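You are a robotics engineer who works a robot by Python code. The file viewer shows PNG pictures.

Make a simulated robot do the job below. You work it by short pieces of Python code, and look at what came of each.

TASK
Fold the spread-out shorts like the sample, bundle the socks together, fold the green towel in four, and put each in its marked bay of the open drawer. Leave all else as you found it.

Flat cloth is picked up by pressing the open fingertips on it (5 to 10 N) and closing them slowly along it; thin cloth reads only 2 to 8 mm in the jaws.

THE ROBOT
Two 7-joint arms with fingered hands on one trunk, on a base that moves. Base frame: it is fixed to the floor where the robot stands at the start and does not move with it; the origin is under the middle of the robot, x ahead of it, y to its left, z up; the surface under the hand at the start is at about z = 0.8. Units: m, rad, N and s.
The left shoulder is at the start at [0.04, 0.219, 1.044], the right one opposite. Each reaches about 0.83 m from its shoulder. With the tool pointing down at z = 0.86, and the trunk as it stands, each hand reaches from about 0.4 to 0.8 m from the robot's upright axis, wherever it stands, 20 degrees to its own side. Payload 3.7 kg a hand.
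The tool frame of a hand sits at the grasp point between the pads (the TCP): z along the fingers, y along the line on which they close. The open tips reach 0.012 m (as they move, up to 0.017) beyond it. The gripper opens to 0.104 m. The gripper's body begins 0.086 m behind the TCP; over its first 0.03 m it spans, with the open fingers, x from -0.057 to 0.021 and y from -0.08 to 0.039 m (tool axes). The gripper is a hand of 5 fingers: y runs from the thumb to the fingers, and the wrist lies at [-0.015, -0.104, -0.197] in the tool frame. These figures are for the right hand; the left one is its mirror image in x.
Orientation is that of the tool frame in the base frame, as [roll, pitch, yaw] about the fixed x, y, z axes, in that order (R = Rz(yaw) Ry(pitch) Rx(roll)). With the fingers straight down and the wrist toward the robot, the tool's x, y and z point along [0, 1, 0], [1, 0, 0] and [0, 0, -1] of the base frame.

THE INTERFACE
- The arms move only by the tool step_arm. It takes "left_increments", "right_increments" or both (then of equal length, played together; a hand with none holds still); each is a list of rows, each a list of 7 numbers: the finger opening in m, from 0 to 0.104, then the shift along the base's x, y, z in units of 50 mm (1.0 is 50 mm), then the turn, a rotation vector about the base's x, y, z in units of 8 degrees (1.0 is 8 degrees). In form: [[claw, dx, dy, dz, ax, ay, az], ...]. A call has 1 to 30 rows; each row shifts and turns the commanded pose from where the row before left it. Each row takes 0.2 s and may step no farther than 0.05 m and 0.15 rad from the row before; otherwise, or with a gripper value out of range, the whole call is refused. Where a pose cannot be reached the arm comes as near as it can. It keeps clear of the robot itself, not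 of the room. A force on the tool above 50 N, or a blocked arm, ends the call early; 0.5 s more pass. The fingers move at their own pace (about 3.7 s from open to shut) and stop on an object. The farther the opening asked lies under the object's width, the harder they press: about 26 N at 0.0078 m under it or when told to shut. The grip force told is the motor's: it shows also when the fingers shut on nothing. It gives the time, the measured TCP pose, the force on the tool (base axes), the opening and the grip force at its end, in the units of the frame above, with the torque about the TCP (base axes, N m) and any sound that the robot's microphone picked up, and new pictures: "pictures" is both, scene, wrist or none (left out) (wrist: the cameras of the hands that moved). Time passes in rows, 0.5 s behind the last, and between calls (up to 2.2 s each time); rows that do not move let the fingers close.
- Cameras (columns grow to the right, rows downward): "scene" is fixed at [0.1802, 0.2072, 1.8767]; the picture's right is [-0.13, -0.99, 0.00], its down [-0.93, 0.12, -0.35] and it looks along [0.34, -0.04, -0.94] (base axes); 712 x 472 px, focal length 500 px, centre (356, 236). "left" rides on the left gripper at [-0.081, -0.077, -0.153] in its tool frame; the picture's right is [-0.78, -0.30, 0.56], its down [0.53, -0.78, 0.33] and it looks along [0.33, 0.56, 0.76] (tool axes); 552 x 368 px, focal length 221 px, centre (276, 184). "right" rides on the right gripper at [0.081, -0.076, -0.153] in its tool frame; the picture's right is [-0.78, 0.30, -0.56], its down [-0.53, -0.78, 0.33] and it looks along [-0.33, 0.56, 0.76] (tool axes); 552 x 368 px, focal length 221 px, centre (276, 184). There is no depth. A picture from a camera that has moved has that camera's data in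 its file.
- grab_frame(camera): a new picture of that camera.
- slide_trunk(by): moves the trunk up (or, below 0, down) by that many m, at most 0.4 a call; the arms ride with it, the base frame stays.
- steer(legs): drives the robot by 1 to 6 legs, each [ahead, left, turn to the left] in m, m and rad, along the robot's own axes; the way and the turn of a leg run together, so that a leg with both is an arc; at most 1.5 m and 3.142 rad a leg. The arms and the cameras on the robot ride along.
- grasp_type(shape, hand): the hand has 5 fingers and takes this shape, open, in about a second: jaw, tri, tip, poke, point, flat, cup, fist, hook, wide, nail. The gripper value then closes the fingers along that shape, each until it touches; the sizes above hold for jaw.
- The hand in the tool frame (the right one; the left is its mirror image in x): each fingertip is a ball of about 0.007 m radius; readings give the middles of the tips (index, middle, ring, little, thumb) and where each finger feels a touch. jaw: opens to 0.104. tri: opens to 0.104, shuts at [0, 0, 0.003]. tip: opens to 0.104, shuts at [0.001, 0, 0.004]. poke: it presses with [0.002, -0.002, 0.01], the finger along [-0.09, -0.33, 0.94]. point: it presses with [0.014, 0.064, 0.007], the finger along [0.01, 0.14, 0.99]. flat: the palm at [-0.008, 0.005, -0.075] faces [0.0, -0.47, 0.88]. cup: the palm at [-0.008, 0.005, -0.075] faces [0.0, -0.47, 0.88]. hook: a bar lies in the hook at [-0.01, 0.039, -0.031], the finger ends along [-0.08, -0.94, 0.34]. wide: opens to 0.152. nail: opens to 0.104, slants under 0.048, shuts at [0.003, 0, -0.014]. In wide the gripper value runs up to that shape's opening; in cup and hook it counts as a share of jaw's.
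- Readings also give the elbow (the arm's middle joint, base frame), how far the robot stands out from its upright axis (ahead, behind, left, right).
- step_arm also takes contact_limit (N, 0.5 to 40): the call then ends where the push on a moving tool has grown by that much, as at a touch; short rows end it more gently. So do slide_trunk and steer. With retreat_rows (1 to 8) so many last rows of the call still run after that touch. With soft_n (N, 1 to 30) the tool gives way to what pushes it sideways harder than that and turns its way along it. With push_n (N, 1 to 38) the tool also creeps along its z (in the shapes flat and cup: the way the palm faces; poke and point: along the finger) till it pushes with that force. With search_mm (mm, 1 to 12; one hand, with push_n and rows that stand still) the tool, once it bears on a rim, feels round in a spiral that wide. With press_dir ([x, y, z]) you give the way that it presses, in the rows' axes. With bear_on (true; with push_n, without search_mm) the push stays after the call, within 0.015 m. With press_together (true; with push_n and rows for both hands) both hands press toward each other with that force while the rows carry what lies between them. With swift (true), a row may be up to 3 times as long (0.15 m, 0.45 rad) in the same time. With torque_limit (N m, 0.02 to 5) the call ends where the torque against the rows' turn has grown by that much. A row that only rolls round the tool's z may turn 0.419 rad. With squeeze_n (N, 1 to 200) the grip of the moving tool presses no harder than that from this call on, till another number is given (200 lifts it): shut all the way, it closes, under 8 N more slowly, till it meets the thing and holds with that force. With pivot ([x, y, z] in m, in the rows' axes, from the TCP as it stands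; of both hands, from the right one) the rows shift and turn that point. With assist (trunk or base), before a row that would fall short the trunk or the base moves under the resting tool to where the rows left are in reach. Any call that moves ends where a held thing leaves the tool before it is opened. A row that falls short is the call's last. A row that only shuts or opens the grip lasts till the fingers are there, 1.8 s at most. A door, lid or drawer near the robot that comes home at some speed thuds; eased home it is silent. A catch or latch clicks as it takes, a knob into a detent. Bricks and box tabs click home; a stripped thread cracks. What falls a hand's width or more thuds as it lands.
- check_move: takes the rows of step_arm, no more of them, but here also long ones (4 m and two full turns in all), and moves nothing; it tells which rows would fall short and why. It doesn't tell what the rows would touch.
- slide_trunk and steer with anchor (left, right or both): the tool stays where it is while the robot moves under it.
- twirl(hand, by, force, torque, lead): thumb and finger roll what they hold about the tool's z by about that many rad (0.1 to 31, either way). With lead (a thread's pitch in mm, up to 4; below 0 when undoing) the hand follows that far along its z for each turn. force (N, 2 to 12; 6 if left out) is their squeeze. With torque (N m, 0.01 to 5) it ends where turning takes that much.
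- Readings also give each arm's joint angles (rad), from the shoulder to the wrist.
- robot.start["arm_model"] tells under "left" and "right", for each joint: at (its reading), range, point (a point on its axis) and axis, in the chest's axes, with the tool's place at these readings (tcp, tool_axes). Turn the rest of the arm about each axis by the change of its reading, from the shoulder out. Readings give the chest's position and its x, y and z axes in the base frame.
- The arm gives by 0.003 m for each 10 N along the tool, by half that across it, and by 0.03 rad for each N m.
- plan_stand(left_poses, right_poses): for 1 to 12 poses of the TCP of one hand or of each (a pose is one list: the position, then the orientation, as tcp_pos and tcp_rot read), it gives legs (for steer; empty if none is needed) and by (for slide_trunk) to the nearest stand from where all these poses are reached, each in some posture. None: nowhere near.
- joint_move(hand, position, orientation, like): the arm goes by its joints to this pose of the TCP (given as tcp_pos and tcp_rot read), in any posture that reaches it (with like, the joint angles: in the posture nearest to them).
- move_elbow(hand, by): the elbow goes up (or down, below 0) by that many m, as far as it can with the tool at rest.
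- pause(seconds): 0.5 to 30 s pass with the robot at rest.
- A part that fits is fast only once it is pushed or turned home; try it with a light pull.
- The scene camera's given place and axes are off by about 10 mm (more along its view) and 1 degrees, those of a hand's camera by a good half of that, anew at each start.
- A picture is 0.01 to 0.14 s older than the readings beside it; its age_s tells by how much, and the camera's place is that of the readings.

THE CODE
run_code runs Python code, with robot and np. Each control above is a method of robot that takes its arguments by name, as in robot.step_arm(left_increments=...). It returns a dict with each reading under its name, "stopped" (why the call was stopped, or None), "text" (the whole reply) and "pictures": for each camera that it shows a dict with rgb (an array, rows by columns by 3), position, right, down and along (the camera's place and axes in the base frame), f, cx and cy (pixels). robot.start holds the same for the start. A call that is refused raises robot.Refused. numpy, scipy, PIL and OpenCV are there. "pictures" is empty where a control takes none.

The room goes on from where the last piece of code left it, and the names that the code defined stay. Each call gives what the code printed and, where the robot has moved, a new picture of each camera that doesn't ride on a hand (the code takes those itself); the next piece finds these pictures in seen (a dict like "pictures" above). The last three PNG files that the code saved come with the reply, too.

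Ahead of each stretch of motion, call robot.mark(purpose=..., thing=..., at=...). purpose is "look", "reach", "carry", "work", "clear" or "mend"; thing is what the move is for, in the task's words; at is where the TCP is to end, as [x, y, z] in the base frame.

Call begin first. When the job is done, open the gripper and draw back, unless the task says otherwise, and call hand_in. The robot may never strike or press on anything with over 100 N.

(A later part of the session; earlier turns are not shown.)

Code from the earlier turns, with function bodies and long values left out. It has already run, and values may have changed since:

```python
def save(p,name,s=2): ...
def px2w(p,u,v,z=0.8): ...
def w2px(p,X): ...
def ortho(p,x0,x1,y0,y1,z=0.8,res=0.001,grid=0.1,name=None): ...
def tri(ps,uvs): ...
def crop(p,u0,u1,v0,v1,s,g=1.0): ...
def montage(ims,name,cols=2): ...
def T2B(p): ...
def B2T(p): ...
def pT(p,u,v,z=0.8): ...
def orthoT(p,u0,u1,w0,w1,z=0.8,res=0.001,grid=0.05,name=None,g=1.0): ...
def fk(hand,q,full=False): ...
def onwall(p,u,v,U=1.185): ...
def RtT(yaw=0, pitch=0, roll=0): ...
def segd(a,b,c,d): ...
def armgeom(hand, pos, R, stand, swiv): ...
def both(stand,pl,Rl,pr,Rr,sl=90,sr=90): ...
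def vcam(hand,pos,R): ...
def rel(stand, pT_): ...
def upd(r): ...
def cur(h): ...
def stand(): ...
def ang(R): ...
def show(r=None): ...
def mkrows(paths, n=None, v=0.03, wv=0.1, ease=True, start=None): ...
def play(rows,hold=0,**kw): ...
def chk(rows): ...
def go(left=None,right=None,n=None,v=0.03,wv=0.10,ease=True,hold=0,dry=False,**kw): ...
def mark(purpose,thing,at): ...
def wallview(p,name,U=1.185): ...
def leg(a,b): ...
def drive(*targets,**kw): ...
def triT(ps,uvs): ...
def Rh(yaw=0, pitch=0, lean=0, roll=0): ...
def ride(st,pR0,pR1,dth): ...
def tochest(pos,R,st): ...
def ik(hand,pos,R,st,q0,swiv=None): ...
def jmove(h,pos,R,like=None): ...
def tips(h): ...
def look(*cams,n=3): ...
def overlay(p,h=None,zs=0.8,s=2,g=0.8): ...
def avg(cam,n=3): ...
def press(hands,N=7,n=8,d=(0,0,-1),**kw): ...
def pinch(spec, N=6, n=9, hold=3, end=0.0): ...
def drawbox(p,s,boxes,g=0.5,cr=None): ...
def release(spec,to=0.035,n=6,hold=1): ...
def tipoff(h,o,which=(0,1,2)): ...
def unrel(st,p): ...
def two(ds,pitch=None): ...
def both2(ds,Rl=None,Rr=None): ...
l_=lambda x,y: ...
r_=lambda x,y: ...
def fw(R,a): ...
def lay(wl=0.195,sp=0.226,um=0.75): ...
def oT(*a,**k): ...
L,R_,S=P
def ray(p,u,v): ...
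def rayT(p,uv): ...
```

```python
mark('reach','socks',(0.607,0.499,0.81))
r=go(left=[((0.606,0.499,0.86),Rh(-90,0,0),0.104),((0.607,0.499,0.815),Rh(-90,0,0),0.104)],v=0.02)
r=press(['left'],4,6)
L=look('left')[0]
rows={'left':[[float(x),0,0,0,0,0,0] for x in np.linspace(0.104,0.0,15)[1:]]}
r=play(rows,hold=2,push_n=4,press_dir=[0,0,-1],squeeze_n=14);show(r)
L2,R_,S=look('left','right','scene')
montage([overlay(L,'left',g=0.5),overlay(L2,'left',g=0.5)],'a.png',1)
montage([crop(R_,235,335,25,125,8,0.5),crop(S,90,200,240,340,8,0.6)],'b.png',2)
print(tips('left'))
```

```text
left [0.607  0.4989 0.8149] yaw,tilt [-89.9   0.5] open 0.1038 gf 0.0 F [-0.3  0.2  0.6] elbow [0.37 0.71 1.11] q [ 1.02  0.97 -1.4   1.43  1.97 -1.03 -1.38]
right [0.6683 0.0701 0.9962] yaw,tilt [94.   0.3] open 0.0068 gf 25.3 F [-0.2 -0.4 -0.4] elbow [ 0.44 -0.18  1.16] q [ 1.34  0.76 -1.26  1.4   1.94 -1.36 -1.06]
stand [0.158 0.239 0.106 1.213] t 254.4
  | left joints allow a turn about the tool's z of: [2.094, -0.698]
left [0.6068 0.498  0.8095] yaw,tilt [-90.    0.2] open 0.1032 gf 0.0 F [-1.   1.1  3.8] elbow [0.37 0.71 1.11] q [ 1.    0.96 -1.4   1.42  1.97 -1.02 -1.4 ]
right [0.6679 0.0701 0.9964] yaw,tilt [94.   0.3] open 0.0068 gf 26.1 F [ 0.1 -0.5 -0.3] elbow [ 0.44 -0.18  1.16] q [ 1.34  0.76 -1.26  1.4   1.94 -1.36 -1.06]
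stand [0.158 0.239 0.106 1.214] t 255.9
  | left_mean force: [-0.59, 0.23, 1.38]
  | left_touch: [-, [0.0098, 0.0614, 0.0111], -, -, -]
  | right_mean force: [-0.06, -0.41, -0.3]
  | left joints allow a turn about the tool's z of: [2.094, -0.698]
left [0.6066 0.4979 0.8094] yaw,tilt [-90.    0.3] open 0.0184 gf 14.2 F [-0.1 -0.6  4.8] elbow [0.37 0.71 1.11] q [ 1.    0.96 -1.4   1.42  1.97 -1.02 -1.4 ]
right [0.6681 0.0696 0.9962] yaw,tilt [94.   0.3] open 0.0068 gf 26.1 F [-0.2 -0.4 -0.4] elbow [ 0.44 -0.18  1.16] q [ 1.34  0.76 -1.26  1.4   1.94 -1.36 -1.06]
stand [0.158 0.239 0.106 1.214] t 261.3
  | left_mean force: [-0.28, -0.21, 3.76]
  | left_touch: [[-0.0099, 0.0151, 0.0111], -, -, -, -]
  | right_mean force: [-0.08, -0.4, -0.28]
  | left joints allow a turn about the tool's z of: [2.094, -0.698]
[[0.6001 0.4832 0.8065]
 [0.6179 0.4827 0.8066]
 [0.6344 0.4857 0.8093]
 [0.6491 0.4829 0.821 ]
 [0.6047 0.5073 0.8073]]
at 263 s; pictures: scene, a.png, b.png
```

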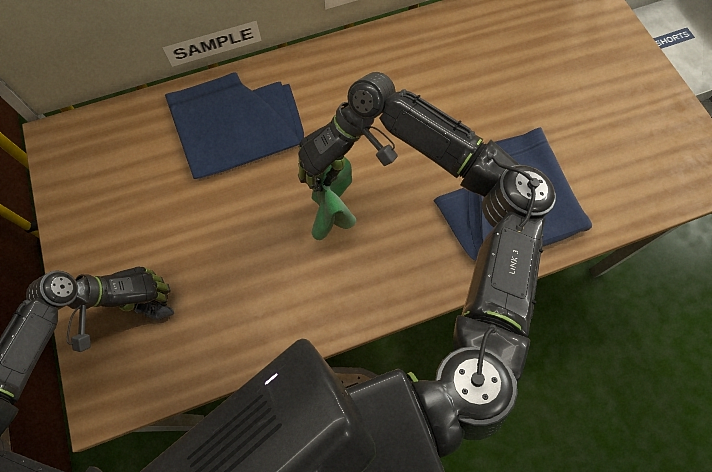

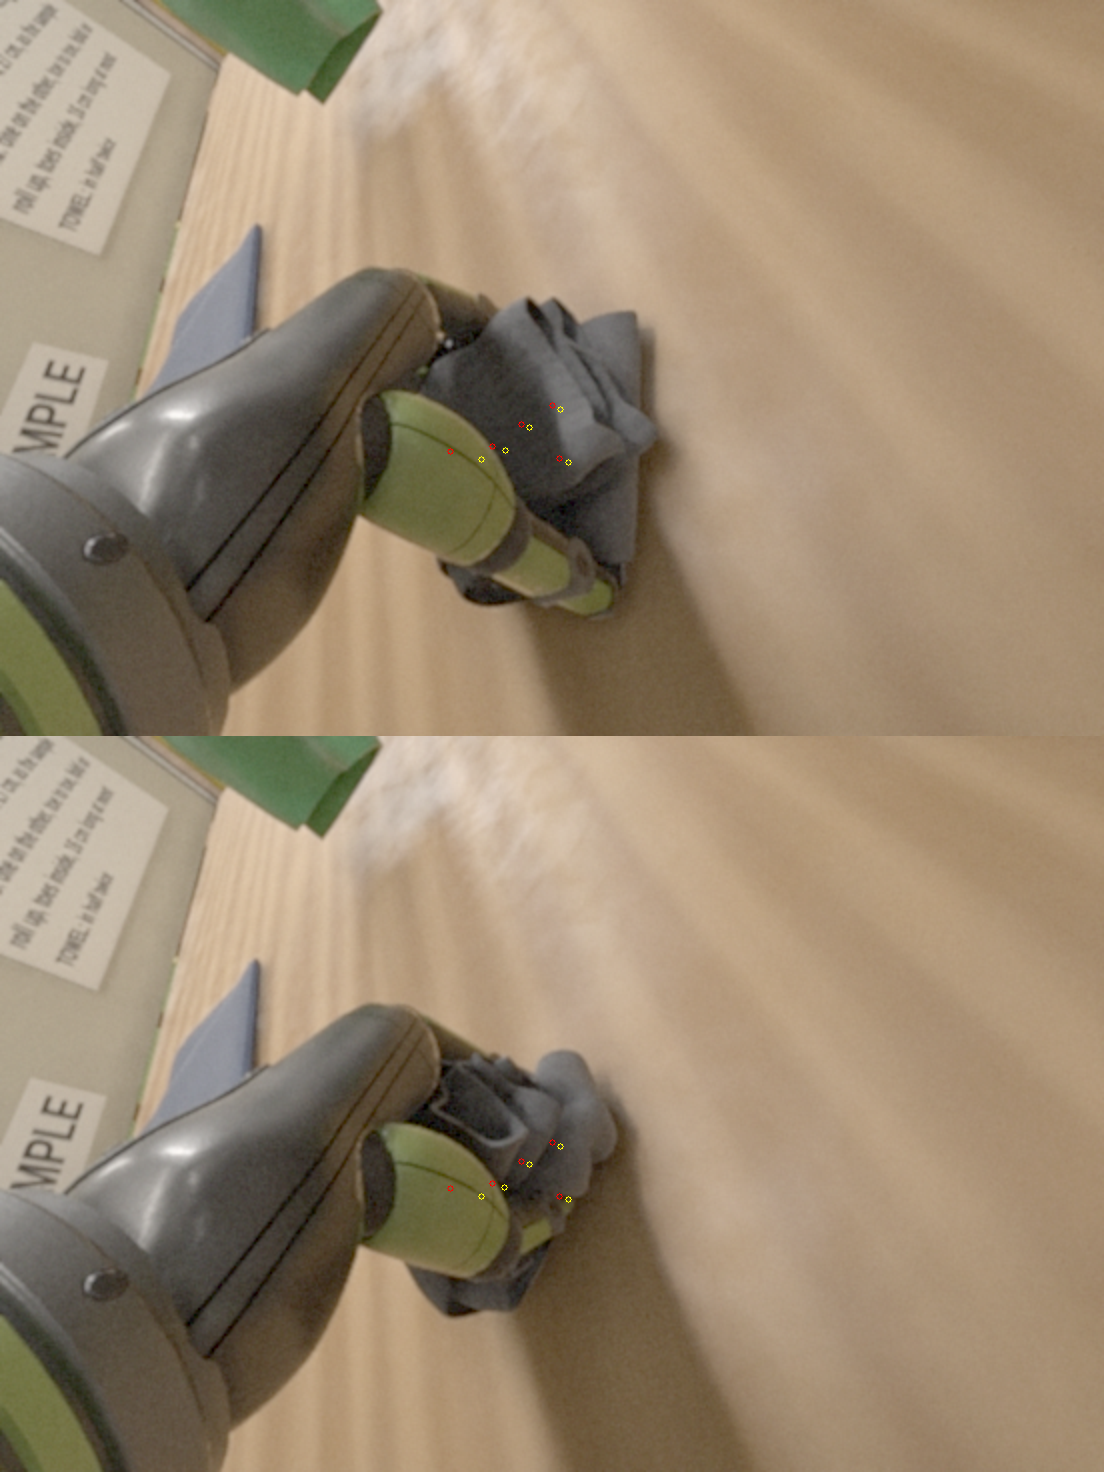

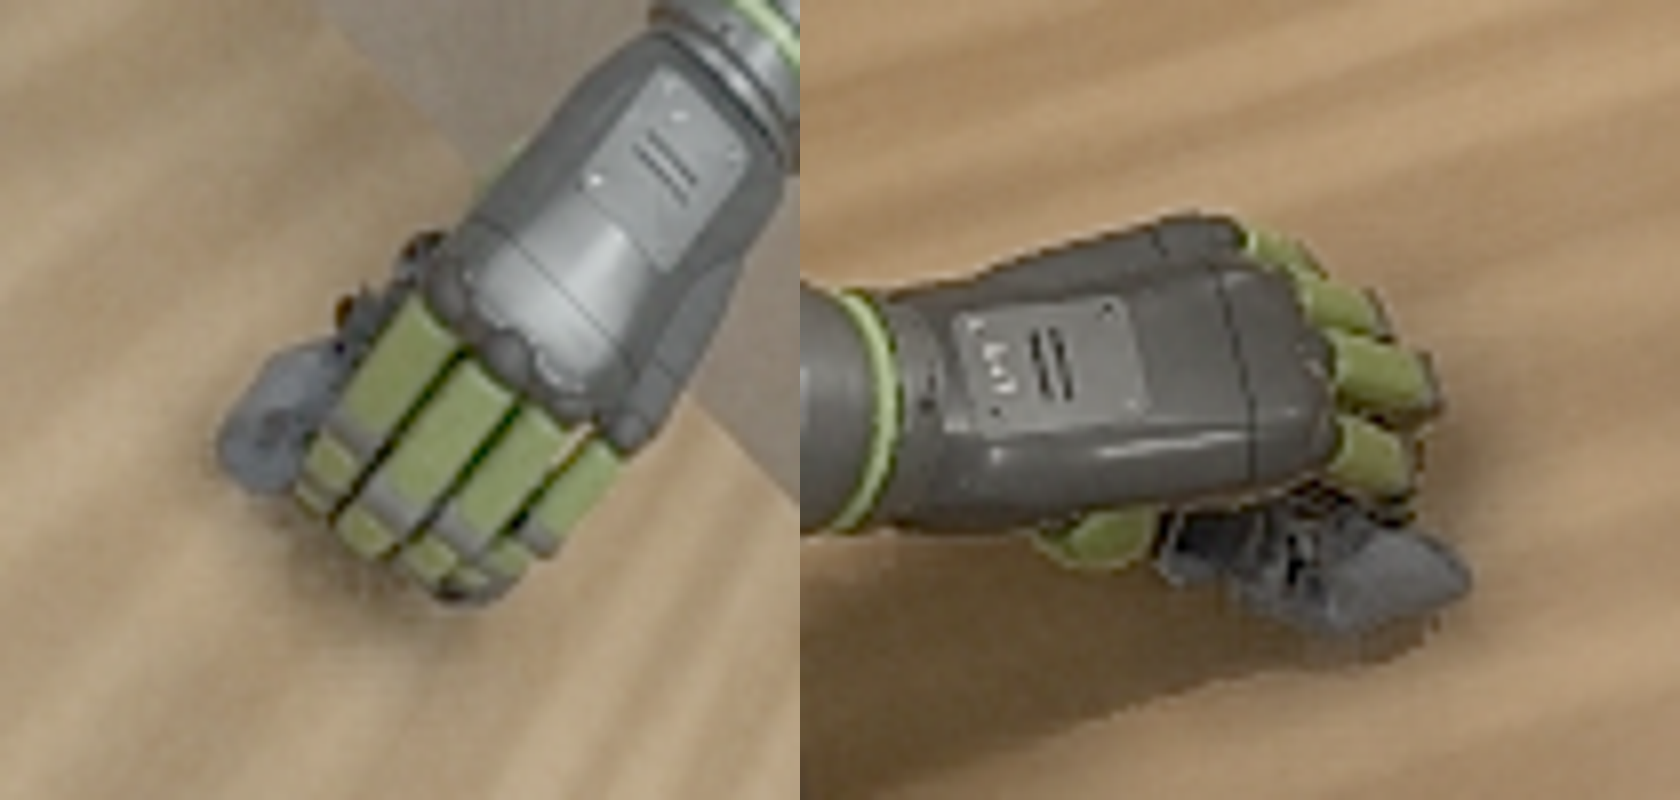

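```python
mark('carry','socks',(0.61,0.45,0.99))
a=[((0.607,0.497,0.87),Rh(-90,0,0),0),((0.61,0.45,0.99),Rh(-78,4,0),0)]
b=[((0.66,0.08,1.005),Rh(70,0,0),0),((0.62,0.135,1.02),Rh(8,0,0),0)]
rows=go(left=a,right=b,v=0.02,wv=0.10,dry=True)
if 'every row' in chk(rows):
    r=play(rows,hold=1);show(r)
P=look('left','right','scene');L,R_,S=P
montage([overlay(R_,g=0.7),overlay(L,g=0.55)],'a.png',1)
crop(S,120,360,140,320,5,0.7).save('b.png')
```

```text
18 rows: every row is in reach
left fingertips at the last pose, as now bent (base frame): [[0.495, 0.56, 0.985], [0.51, 0.567, 0.986], [0.524, 0.577, 0.988], [0.537, 0.583, 1.001], [0.488, 0.584, 0.987]]
right fingertips at the last pose, as now bent (base frame): [[0.586, 0.281, 1.015], [0.589, 0.264, 1.016], [0.59, 0.246, 1.02], [0.598, 0.234, 1.033], [0.57, 0.272, 1.02]]
left [0.6106 0.4512 0.9883] yaw,tilt [-78.    3.8] open 0.0138 gf 14.4 F [-0.4 -0.  -0.3] elbow [0.36 0.73 1.17] q [ 1.27  1.1  -1.3   1.79  1.93 -1.07 -0.81]
right [0.6204 0.1359 1.0199] yaw,tilt [7.8 0.4] open 0.006 gf 25.7 F [ 0.2 -0.7 -0.2] elbow [ 0.45 -0.18  1.19] q [ 1.47  0.74 -1.44  2.15  0.92 -1.47  1.26]
stand [0.158 0.239 0.106 1.213] t 267.3
  | left joints allow a turn about the tool's z of: [2.618, -3.142]
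  | right joints allow a turn about the tool's z of: [1.92, -3.84]
at 269 s; pictures: scene, a.png, b.png
```

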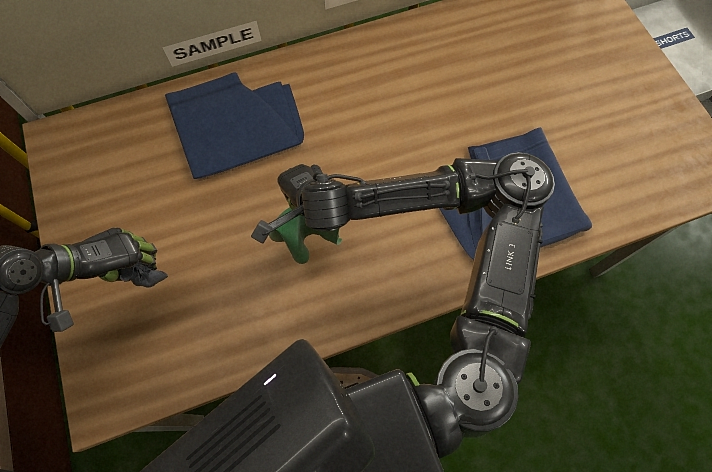

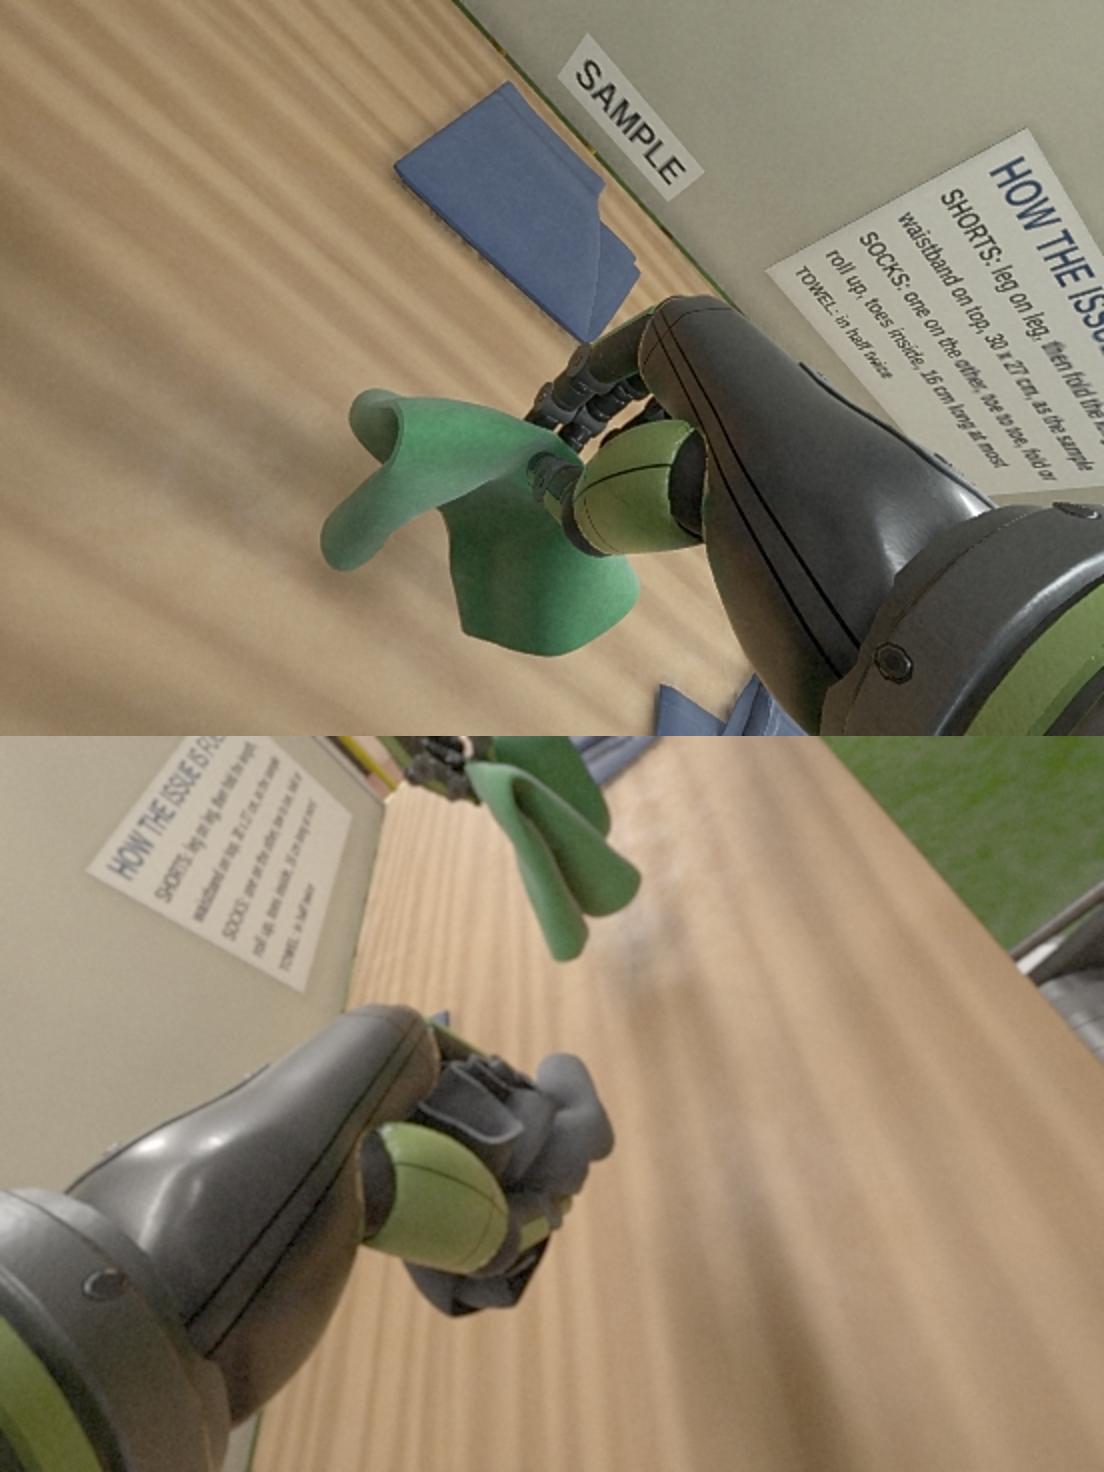

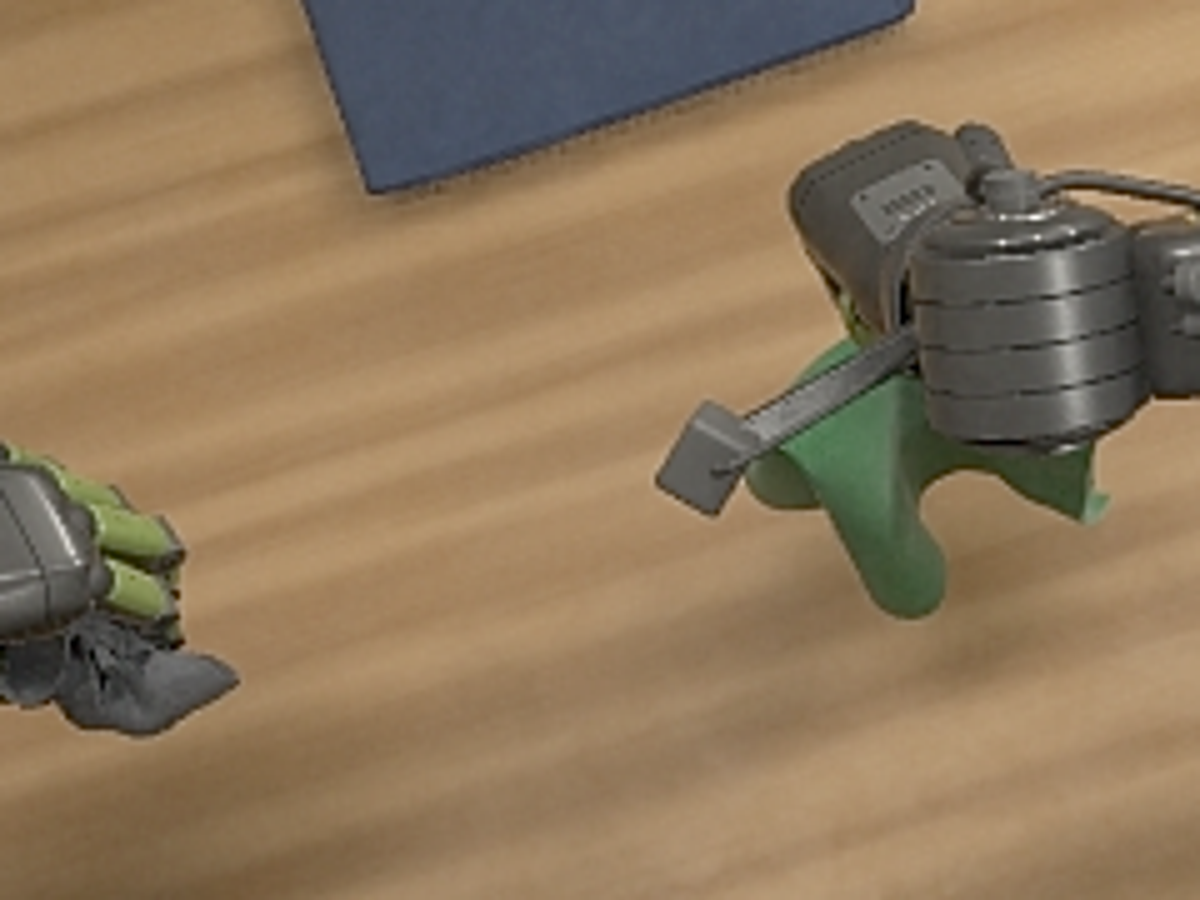

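```python
mark('carry','green towel',(0.53,-1.03,1.02))
r=drive((0.07,-0.93,0))
P=look('left','right','scene',n=4);L,R_,S=P
montage([overlay(R_,g=0.8),overlay(L,g=0.8)],'a.png',1)
```

```text
legs [[-0.089 -1.169 -0.002]]
left [ 0.5273 -0.6897  0.9885] yaw,tilt [-77.3   3.8] open 0.0138 gf 13.8 F [-0.5  0.  -0.2] elbow [ 0.27 -0.41  1.17] q [ 1.27  1.1  -1.3   1.79  1.93 -1.07 -0.81]
right [ 0.5403 -1.0049  1.02  ] yaw,tilt [8.6 0.4] open 0.006 gf 26.3 F [-0.3 -0.4 -0.2] elbow [ 0.37 -1.32  1.19] q [ 1.47  0.74 -1.44  2.15  0.92 -1.47  1.26]
stand [ 0.078 -0.902  0.622  1.213] t 299.3
at 301 s; pictures: scene, a.png
```

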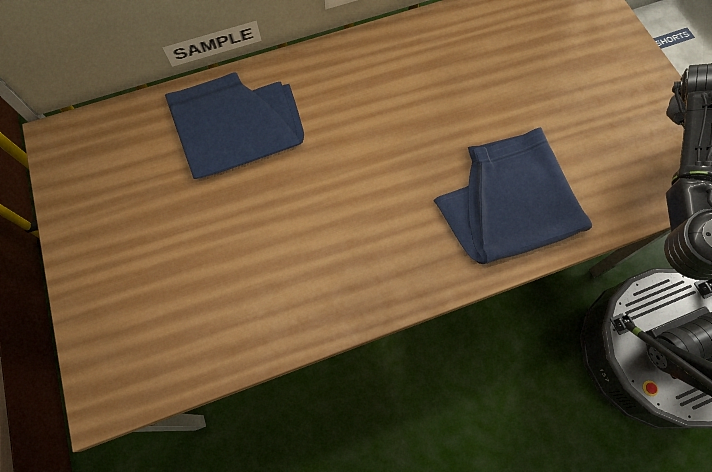

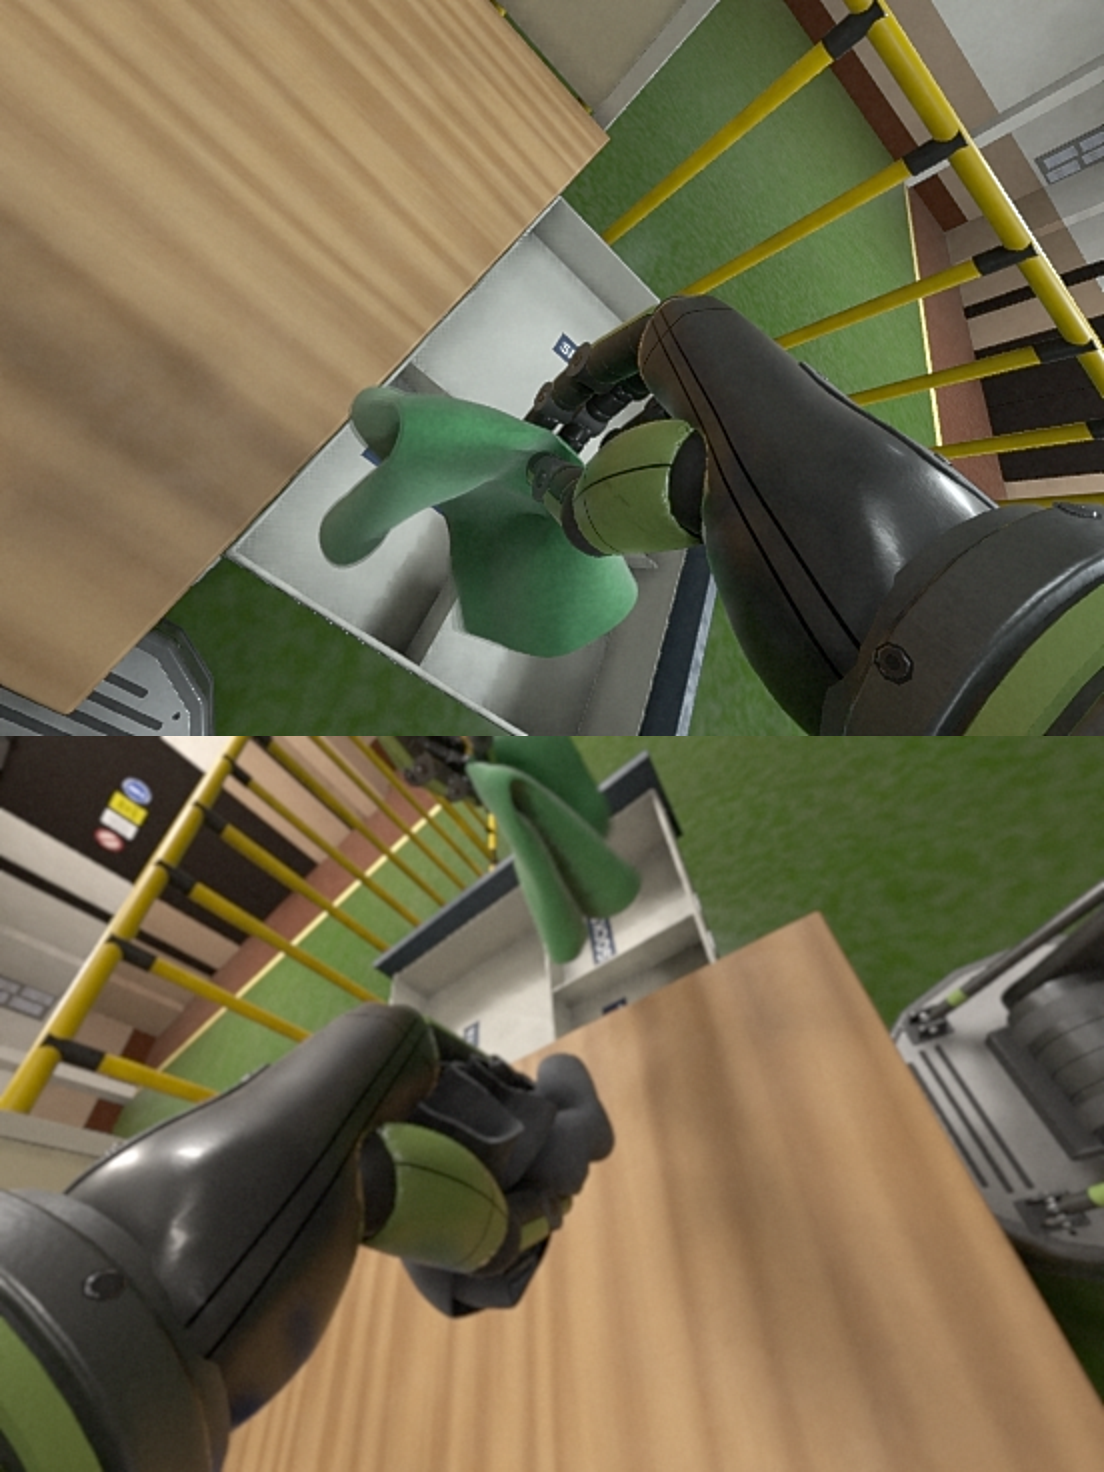

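```python
crop(R_,100,370,85,368,4.5,0.8).save('a.png');crop(L,180,380,0,170,6.5,0.8).save('b.png')
print('table corner',pT(R_,72/2,712/2,0.803),pT(L,818/2,(912-736)/2,0.80),'far',pT(R_,609/2,139/2,0.803))
triT([R_,L],[(36,356),(409,88)])
```

```text
table corner [ 0.37035117 -0.93119909  0.803     ] [ 0.36075562 -0.92896196  0.8       ] far [ 1.18542463 -0.94357316  0.803     ]
[ 0.3644 -0.9312  0.7964] [[-4.3, 4.9], [-2.6, 1.8]]
at 301 s; pictures: a.png, b.png
```

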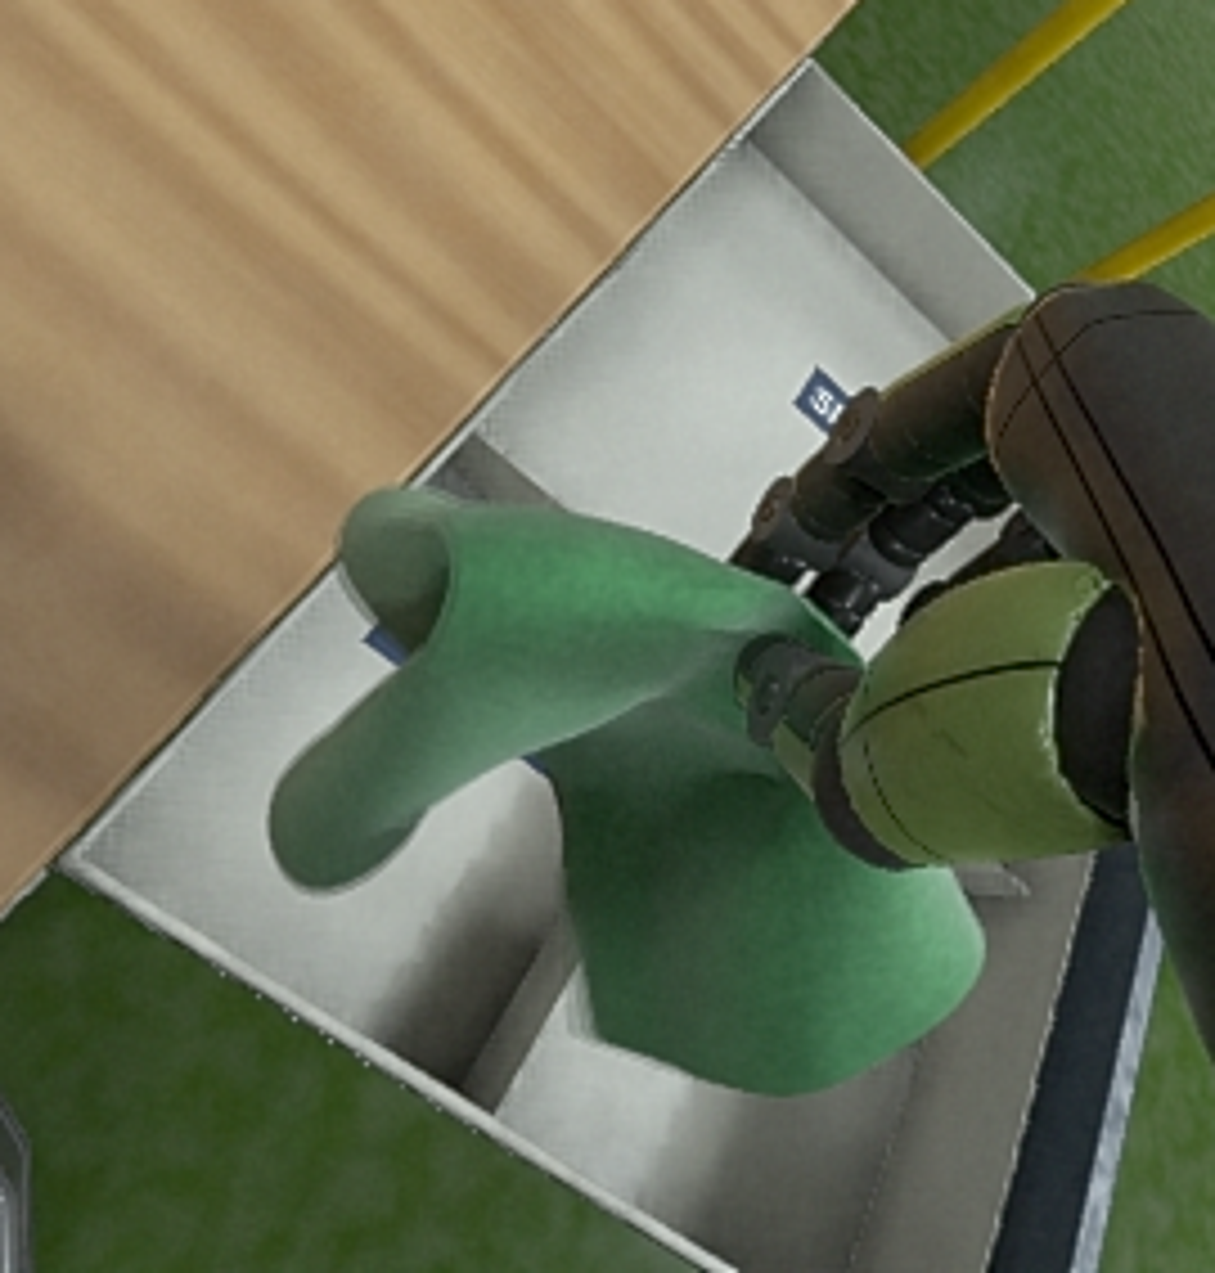

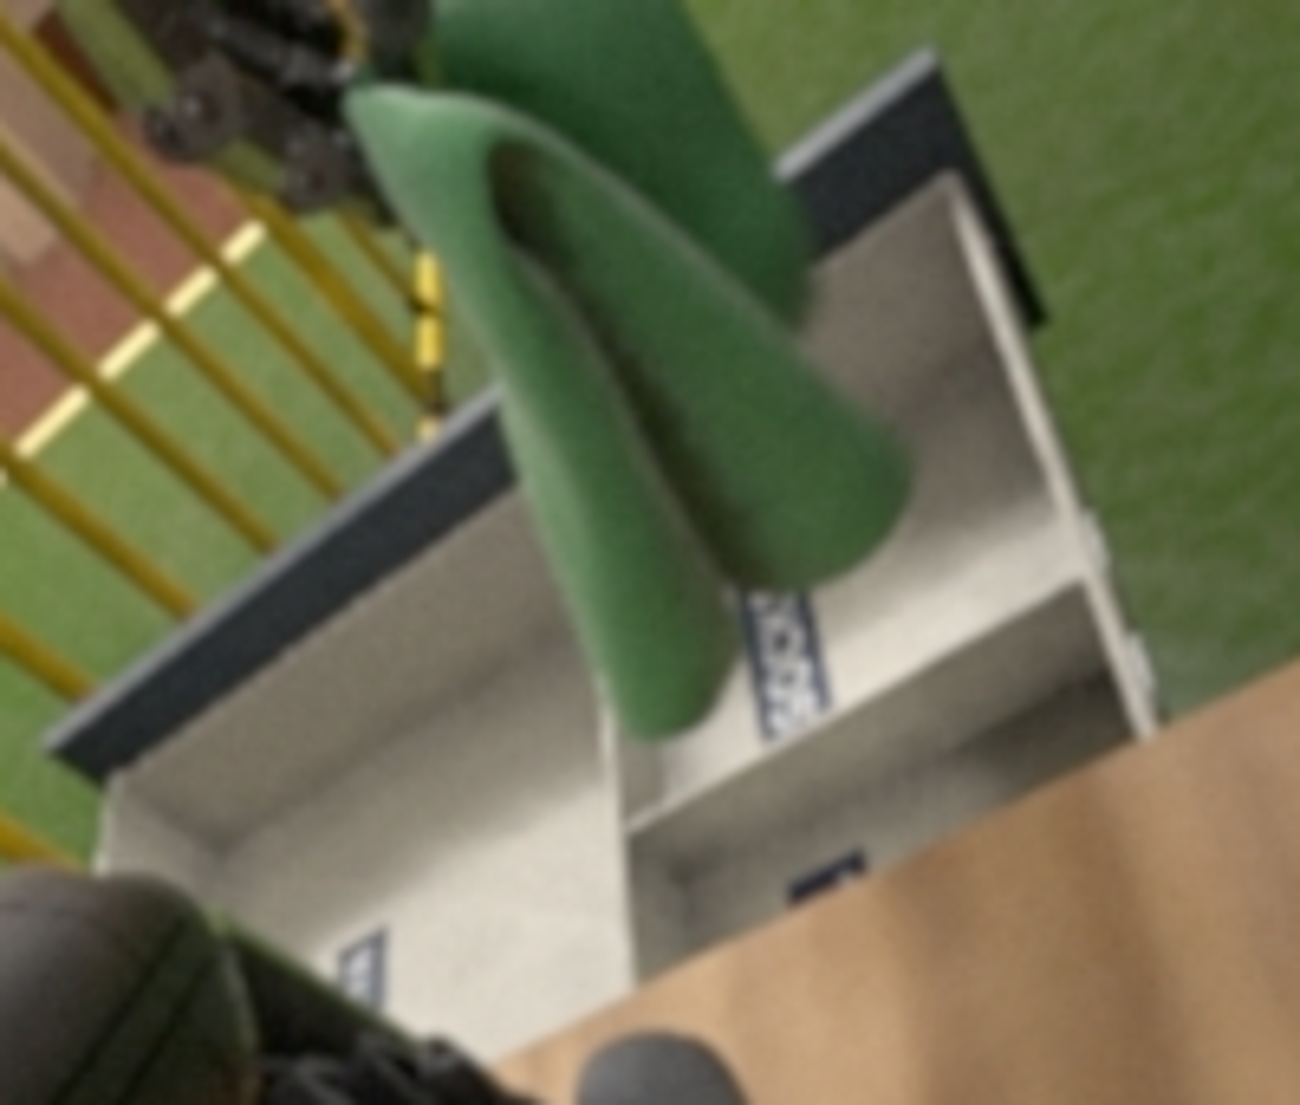

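```python
fR=lambda x,y:(100+x/4.5-0.39,85+y/4.5-0.39);fL=lambda x,y:(180+x/6.5-0.42,y/6.5-0.42)
def line_u(obs):
    A=[];b=[]
    for p,uv in obs:
        o,d=rayT(p,uv);n=np.array([d[2],-d[1]]);n/=np.linalg.norm(n);A.append(n);b.append(n@o[1:])
    x=np.linalg.lstsq(np.array(A),np.array(b),rcond=None)[0];return np.round(x,3),np.round(np.array(A)@x-np.array(b),3)
print('divider top',line_u([(R_,fR(497,1112)),(R_,fR(577,962)),(L,fL(1083,580)),(L,fL(630,832))]))
print('divider foot',line_u([(R_,fR(462,1088)),(R_,fR(545,940)),(L,fL(690,880)),(L,fL(1100,680))]))
print('front top',line_u([(R_,fR(985,1270)),(R_,fR(1090,860)),(L,fL(120,775)),(L,fL(950,178))]))
print('front foot',line_u([(R_,fR(850,1265)),(R_,fR(920,1050)),(L,fL(215,852)),(L,fL(560,640))]))
print('panel top',line_u([(R_,fR(1075,1270)),(R_,fR(1148,910)),(L,fL(55,752)),(L,fL(935,60))]))
triT([R_,L],[fR(497,1112),fL(1083,580)])
triT([R_,L],[fR(545,772),fL(862,852)])
for z in (0.70,0.72,0.74):
    print(z,'near rim',[np.round(pT(R_,*fR(*x),z),3).tolist() for x in [(72,862),(497,1122),(730,1270)]],'far rim',[np.round(pT(R_,*fR(*x),z),3).tolist() for x in [(810,65),(1030,295)]],'div',np.round(pT(R_,*fR(475,432),z),3))
    print('   L near rim',[np.round(pT(L,*fL(*x),z),3).tolist() for x in [(955,185),(1148,738)]],'div',[np.round(pT(L,*fL(*x),z),3).tolist() for x in [(608,730),(632,980)]],'far',np.round(pT(L,*fL(112,785),z),3))
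```

```text
divider top (array([-1.136,  0.69 ]), array([-0.   ,  0.   ,  0.002, -0.002]))
divider foot (array([-1.136,  0.639]), array([-0.   ,  0.   , -0.005,  0.005]))
front top (array([-1.372,  0.744]), array([ 0.001, -0.001, -0.005,  0.005]))
front foot (array([-1.361,  0.664]), array([ 0.   , -0.001, -0.006,  0.006]))
panel top (array([-1.388,  0.779]), array([ 0.   , -0.   , -0.001,  0.001]))
[ 0.4618 -1.1388  0.6847] [[-1.0, 2.0], [-1.2, 0.7]]
[ 0.5915 -1.082   0.6615] [[-1.3, 2.1], [-1.7, 0.7]]
0.7 near rim [[0.463, -0.937, 0.7], [0.462, -1.134, 0.7], [0.46, -1.268, 0.7]] far rim [[1.122, -0.948, 0.7], [1.121, -1.205, 0.7]] div [ 0.702 -0.943  0.7  ]
   L near rim [[0.446, -1.435, 0.7], [0.456, -1.027, 0.7]] div [[0.689, -1.204, 0.7], [0.691, -1.04, 0.7]] far [ 1.123 -1.465  0.7  ]
0.72 near rim [[0.463, -0.937, 0.72], [0.462, -1.126, 0.72], [0.46, -1.254, 0.72]] far rim [[1.094, -0.948, 0.72], [1.093, -1.193, 0.72]] div [ 0.691 -0.943  0.72 ]
   L near rim [[0.445, -1.397, 0.72], [0.455, -1.008, 0.72]] div [[0.677, -1.177, 0.72], [0.679, -1.02, 0.72]] far [ 1.091 -1.426  0.72 ]
0.74 near rim [[0.463, -0.937, 0.74], [0.462, -1.118, 0.74], [0.459, -1.24, 0.74]] far rim [[1.066, -0.947, 0.74], [1.065, -1.182, 0.74]] div [ 0.681 -0.942  0.74 ]
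   L near rim [[0.445, -1.36, 0.74], [0.453, -0.989, 0.74]] div [[0.665, -1.15, 0.74], [0.667, -1.001, 0.74]] far [ 1.059 -1.387  0.74 ]
at 301 s; pictures: none, as the robot has not moved
```

```python
L0,R0=L,R_
mark('carry','green towel',(0.66,-1.034,0.685))
r=go(right=[((0.56,-1.036,0.955),Rh(4,-8,3),0)],v=0.02)
r=upd(robot.slide_trunk(by=-0.12));show(r)
P=look('left','right',n=4);L,R_=P
montage([overlay(R_,'right',0.655,g=0.8),overlay(L,g=0.8)],'a.png',1)
```

```text
left [ 0.5275 -0.6901  0.9885] yaw,tilt [-77.3   3.8] open 0.0138 gf 14.3 F [-0.3 -0.1  0. ] elbow [ 0.27 -0.41  1.17] q [ 1.27  1.1  -1.3   1.79  1.93 -1.07 -0.81]
right [ 0.56   -1.0365  0.9551] yaw,tilt [3.9 8.3] open 0.006 gf 25.8 F [ 0.1 -0.  -0.3] elbow [ 0.36 -1.33  1.16] q [ 1.35  0.79 -1.46  1.98  0.96 -1.34  1.19]
stand [ 0.078 -0.901  0.622  1.213] t 302.9
  | right joints allow a turn about the tool's z of: [2.269, -3.491]
left [ 0.5274 -0.6905  0.8689] yaw,tilt [-77.3   3.8] open 0.0138 gf 13.8 F [-0.  -0.1  0. ] elbow [ 0.27 -0.41  1.05] q [ 1.28  1.09 -1.3   1.78  1.93 -1.08 -0.81]
right [ 0.56   -1.0361  0.8352] yaw,tilt [3.9 8.3] open 0.006 gf 26.4 F [-0.  -0.5 -0.1] elbow [ 0.36 -1.33  1.05] q [ 1.36  0.79 -1.47  1.98  0.96 -1.33  1.2 ]
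stand [ 0.078 -0.901  0.622  1.093] t 305.0
at 306 s; pictures: scene, a.png
```

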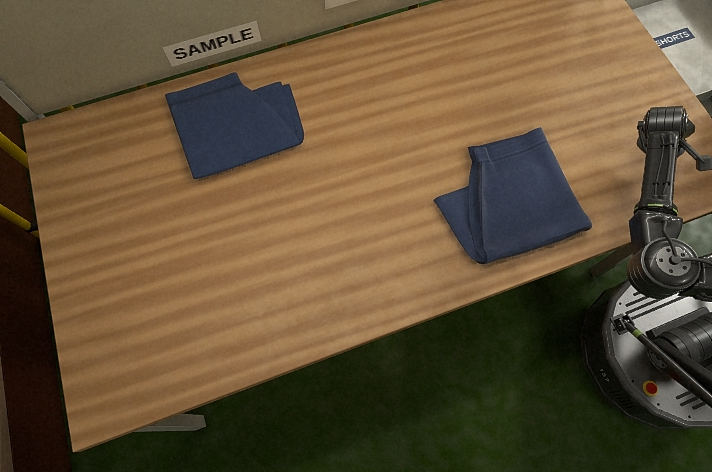

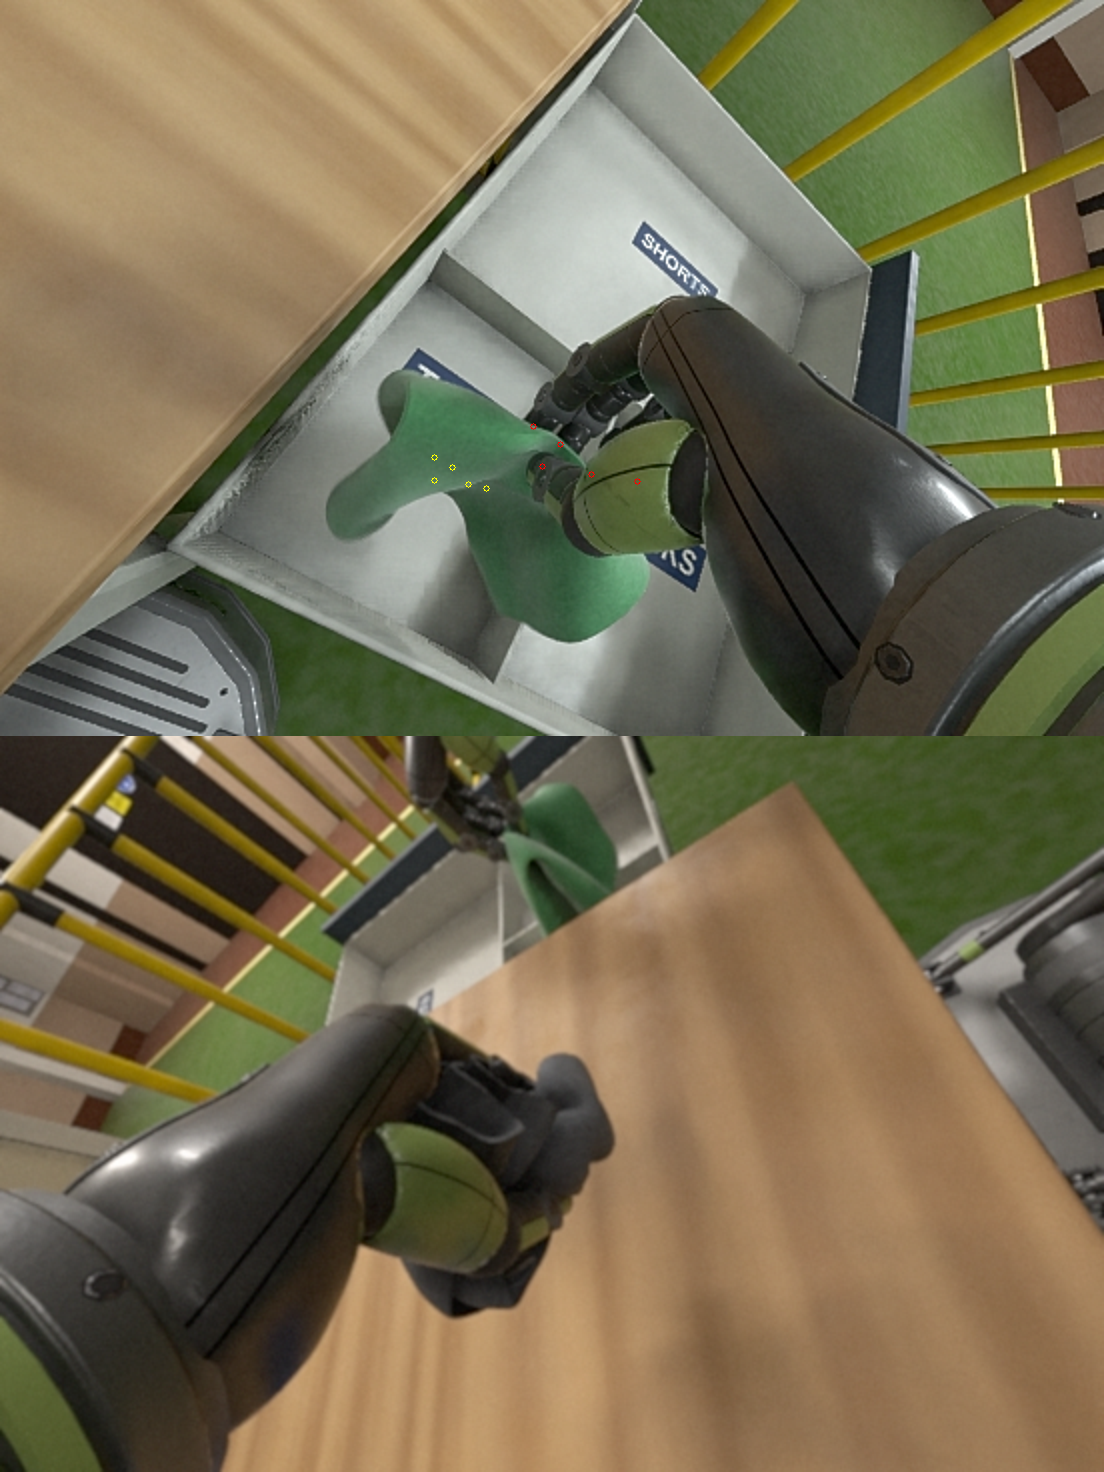

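```python
crop(R_,70,300,110,350,5,0.8).save('a.png');crop(R_,260,470,0,200,5,0.8).save('b.png')
g2=lambda x,y:(x/2-0.25,y/2-0.25)
triT([R0,R_],[fR(818,368),g2(644,222)])
triT([R0,R_],[fR(793,402),g2(632,244)])
triT([R0,R_],[fR(810,63),g2(636,17)])
triT([R0,R_],[fR(475,432),g2(444,250)])
triT([R0,R_],[fR(745,140),g2(592,84)])
triT([R0,R_],[fR(68,862),g2(177,545)])
triT([L0,R_],[fL(112,782),g2(870,268)])
triT([L0,R_],[fL(215,852),g2(804,293)])
triT([L0,R_],[fL(1083,580),g2(497,679)])
```

```text
[ 0.9667 -1.1036  0.6248] [[-0.1, -0.1], [0.1, 0.1]]
[ 0.9304 -1.1043  0.6175] [[0.2, 0.2], [-0.2, -0.2]]
[ 1.094  -0.9467  0.721 ] [[-0.0, -0.0], [0.0, 0.0]]
[ 0.7051 -0.9424  0.6921] [[-0.3, 0.0], [0.5, -0.0]]
[ 1.0867 -0.9497  0.6312] [[-0.2, -0.1], [0.2, 0.1]]
[ 0.463  -0.9354  0.7206] [[-0.1, -0.5], [0.3, 0.7]]
[ 1.0297 -1.3535  0.7562] [[0.5, 0.3], [1.0, -0.3]]
[ 1.0159 -1.34    0.6811] [[0.6, 0.3], [1.1, -0.5]]
[ 0.4618 -1.1415  0.6808] [[-0.9, 1.1], [-0.3, 3.3]]
at 306 s; pictures: a.png, b.png
```

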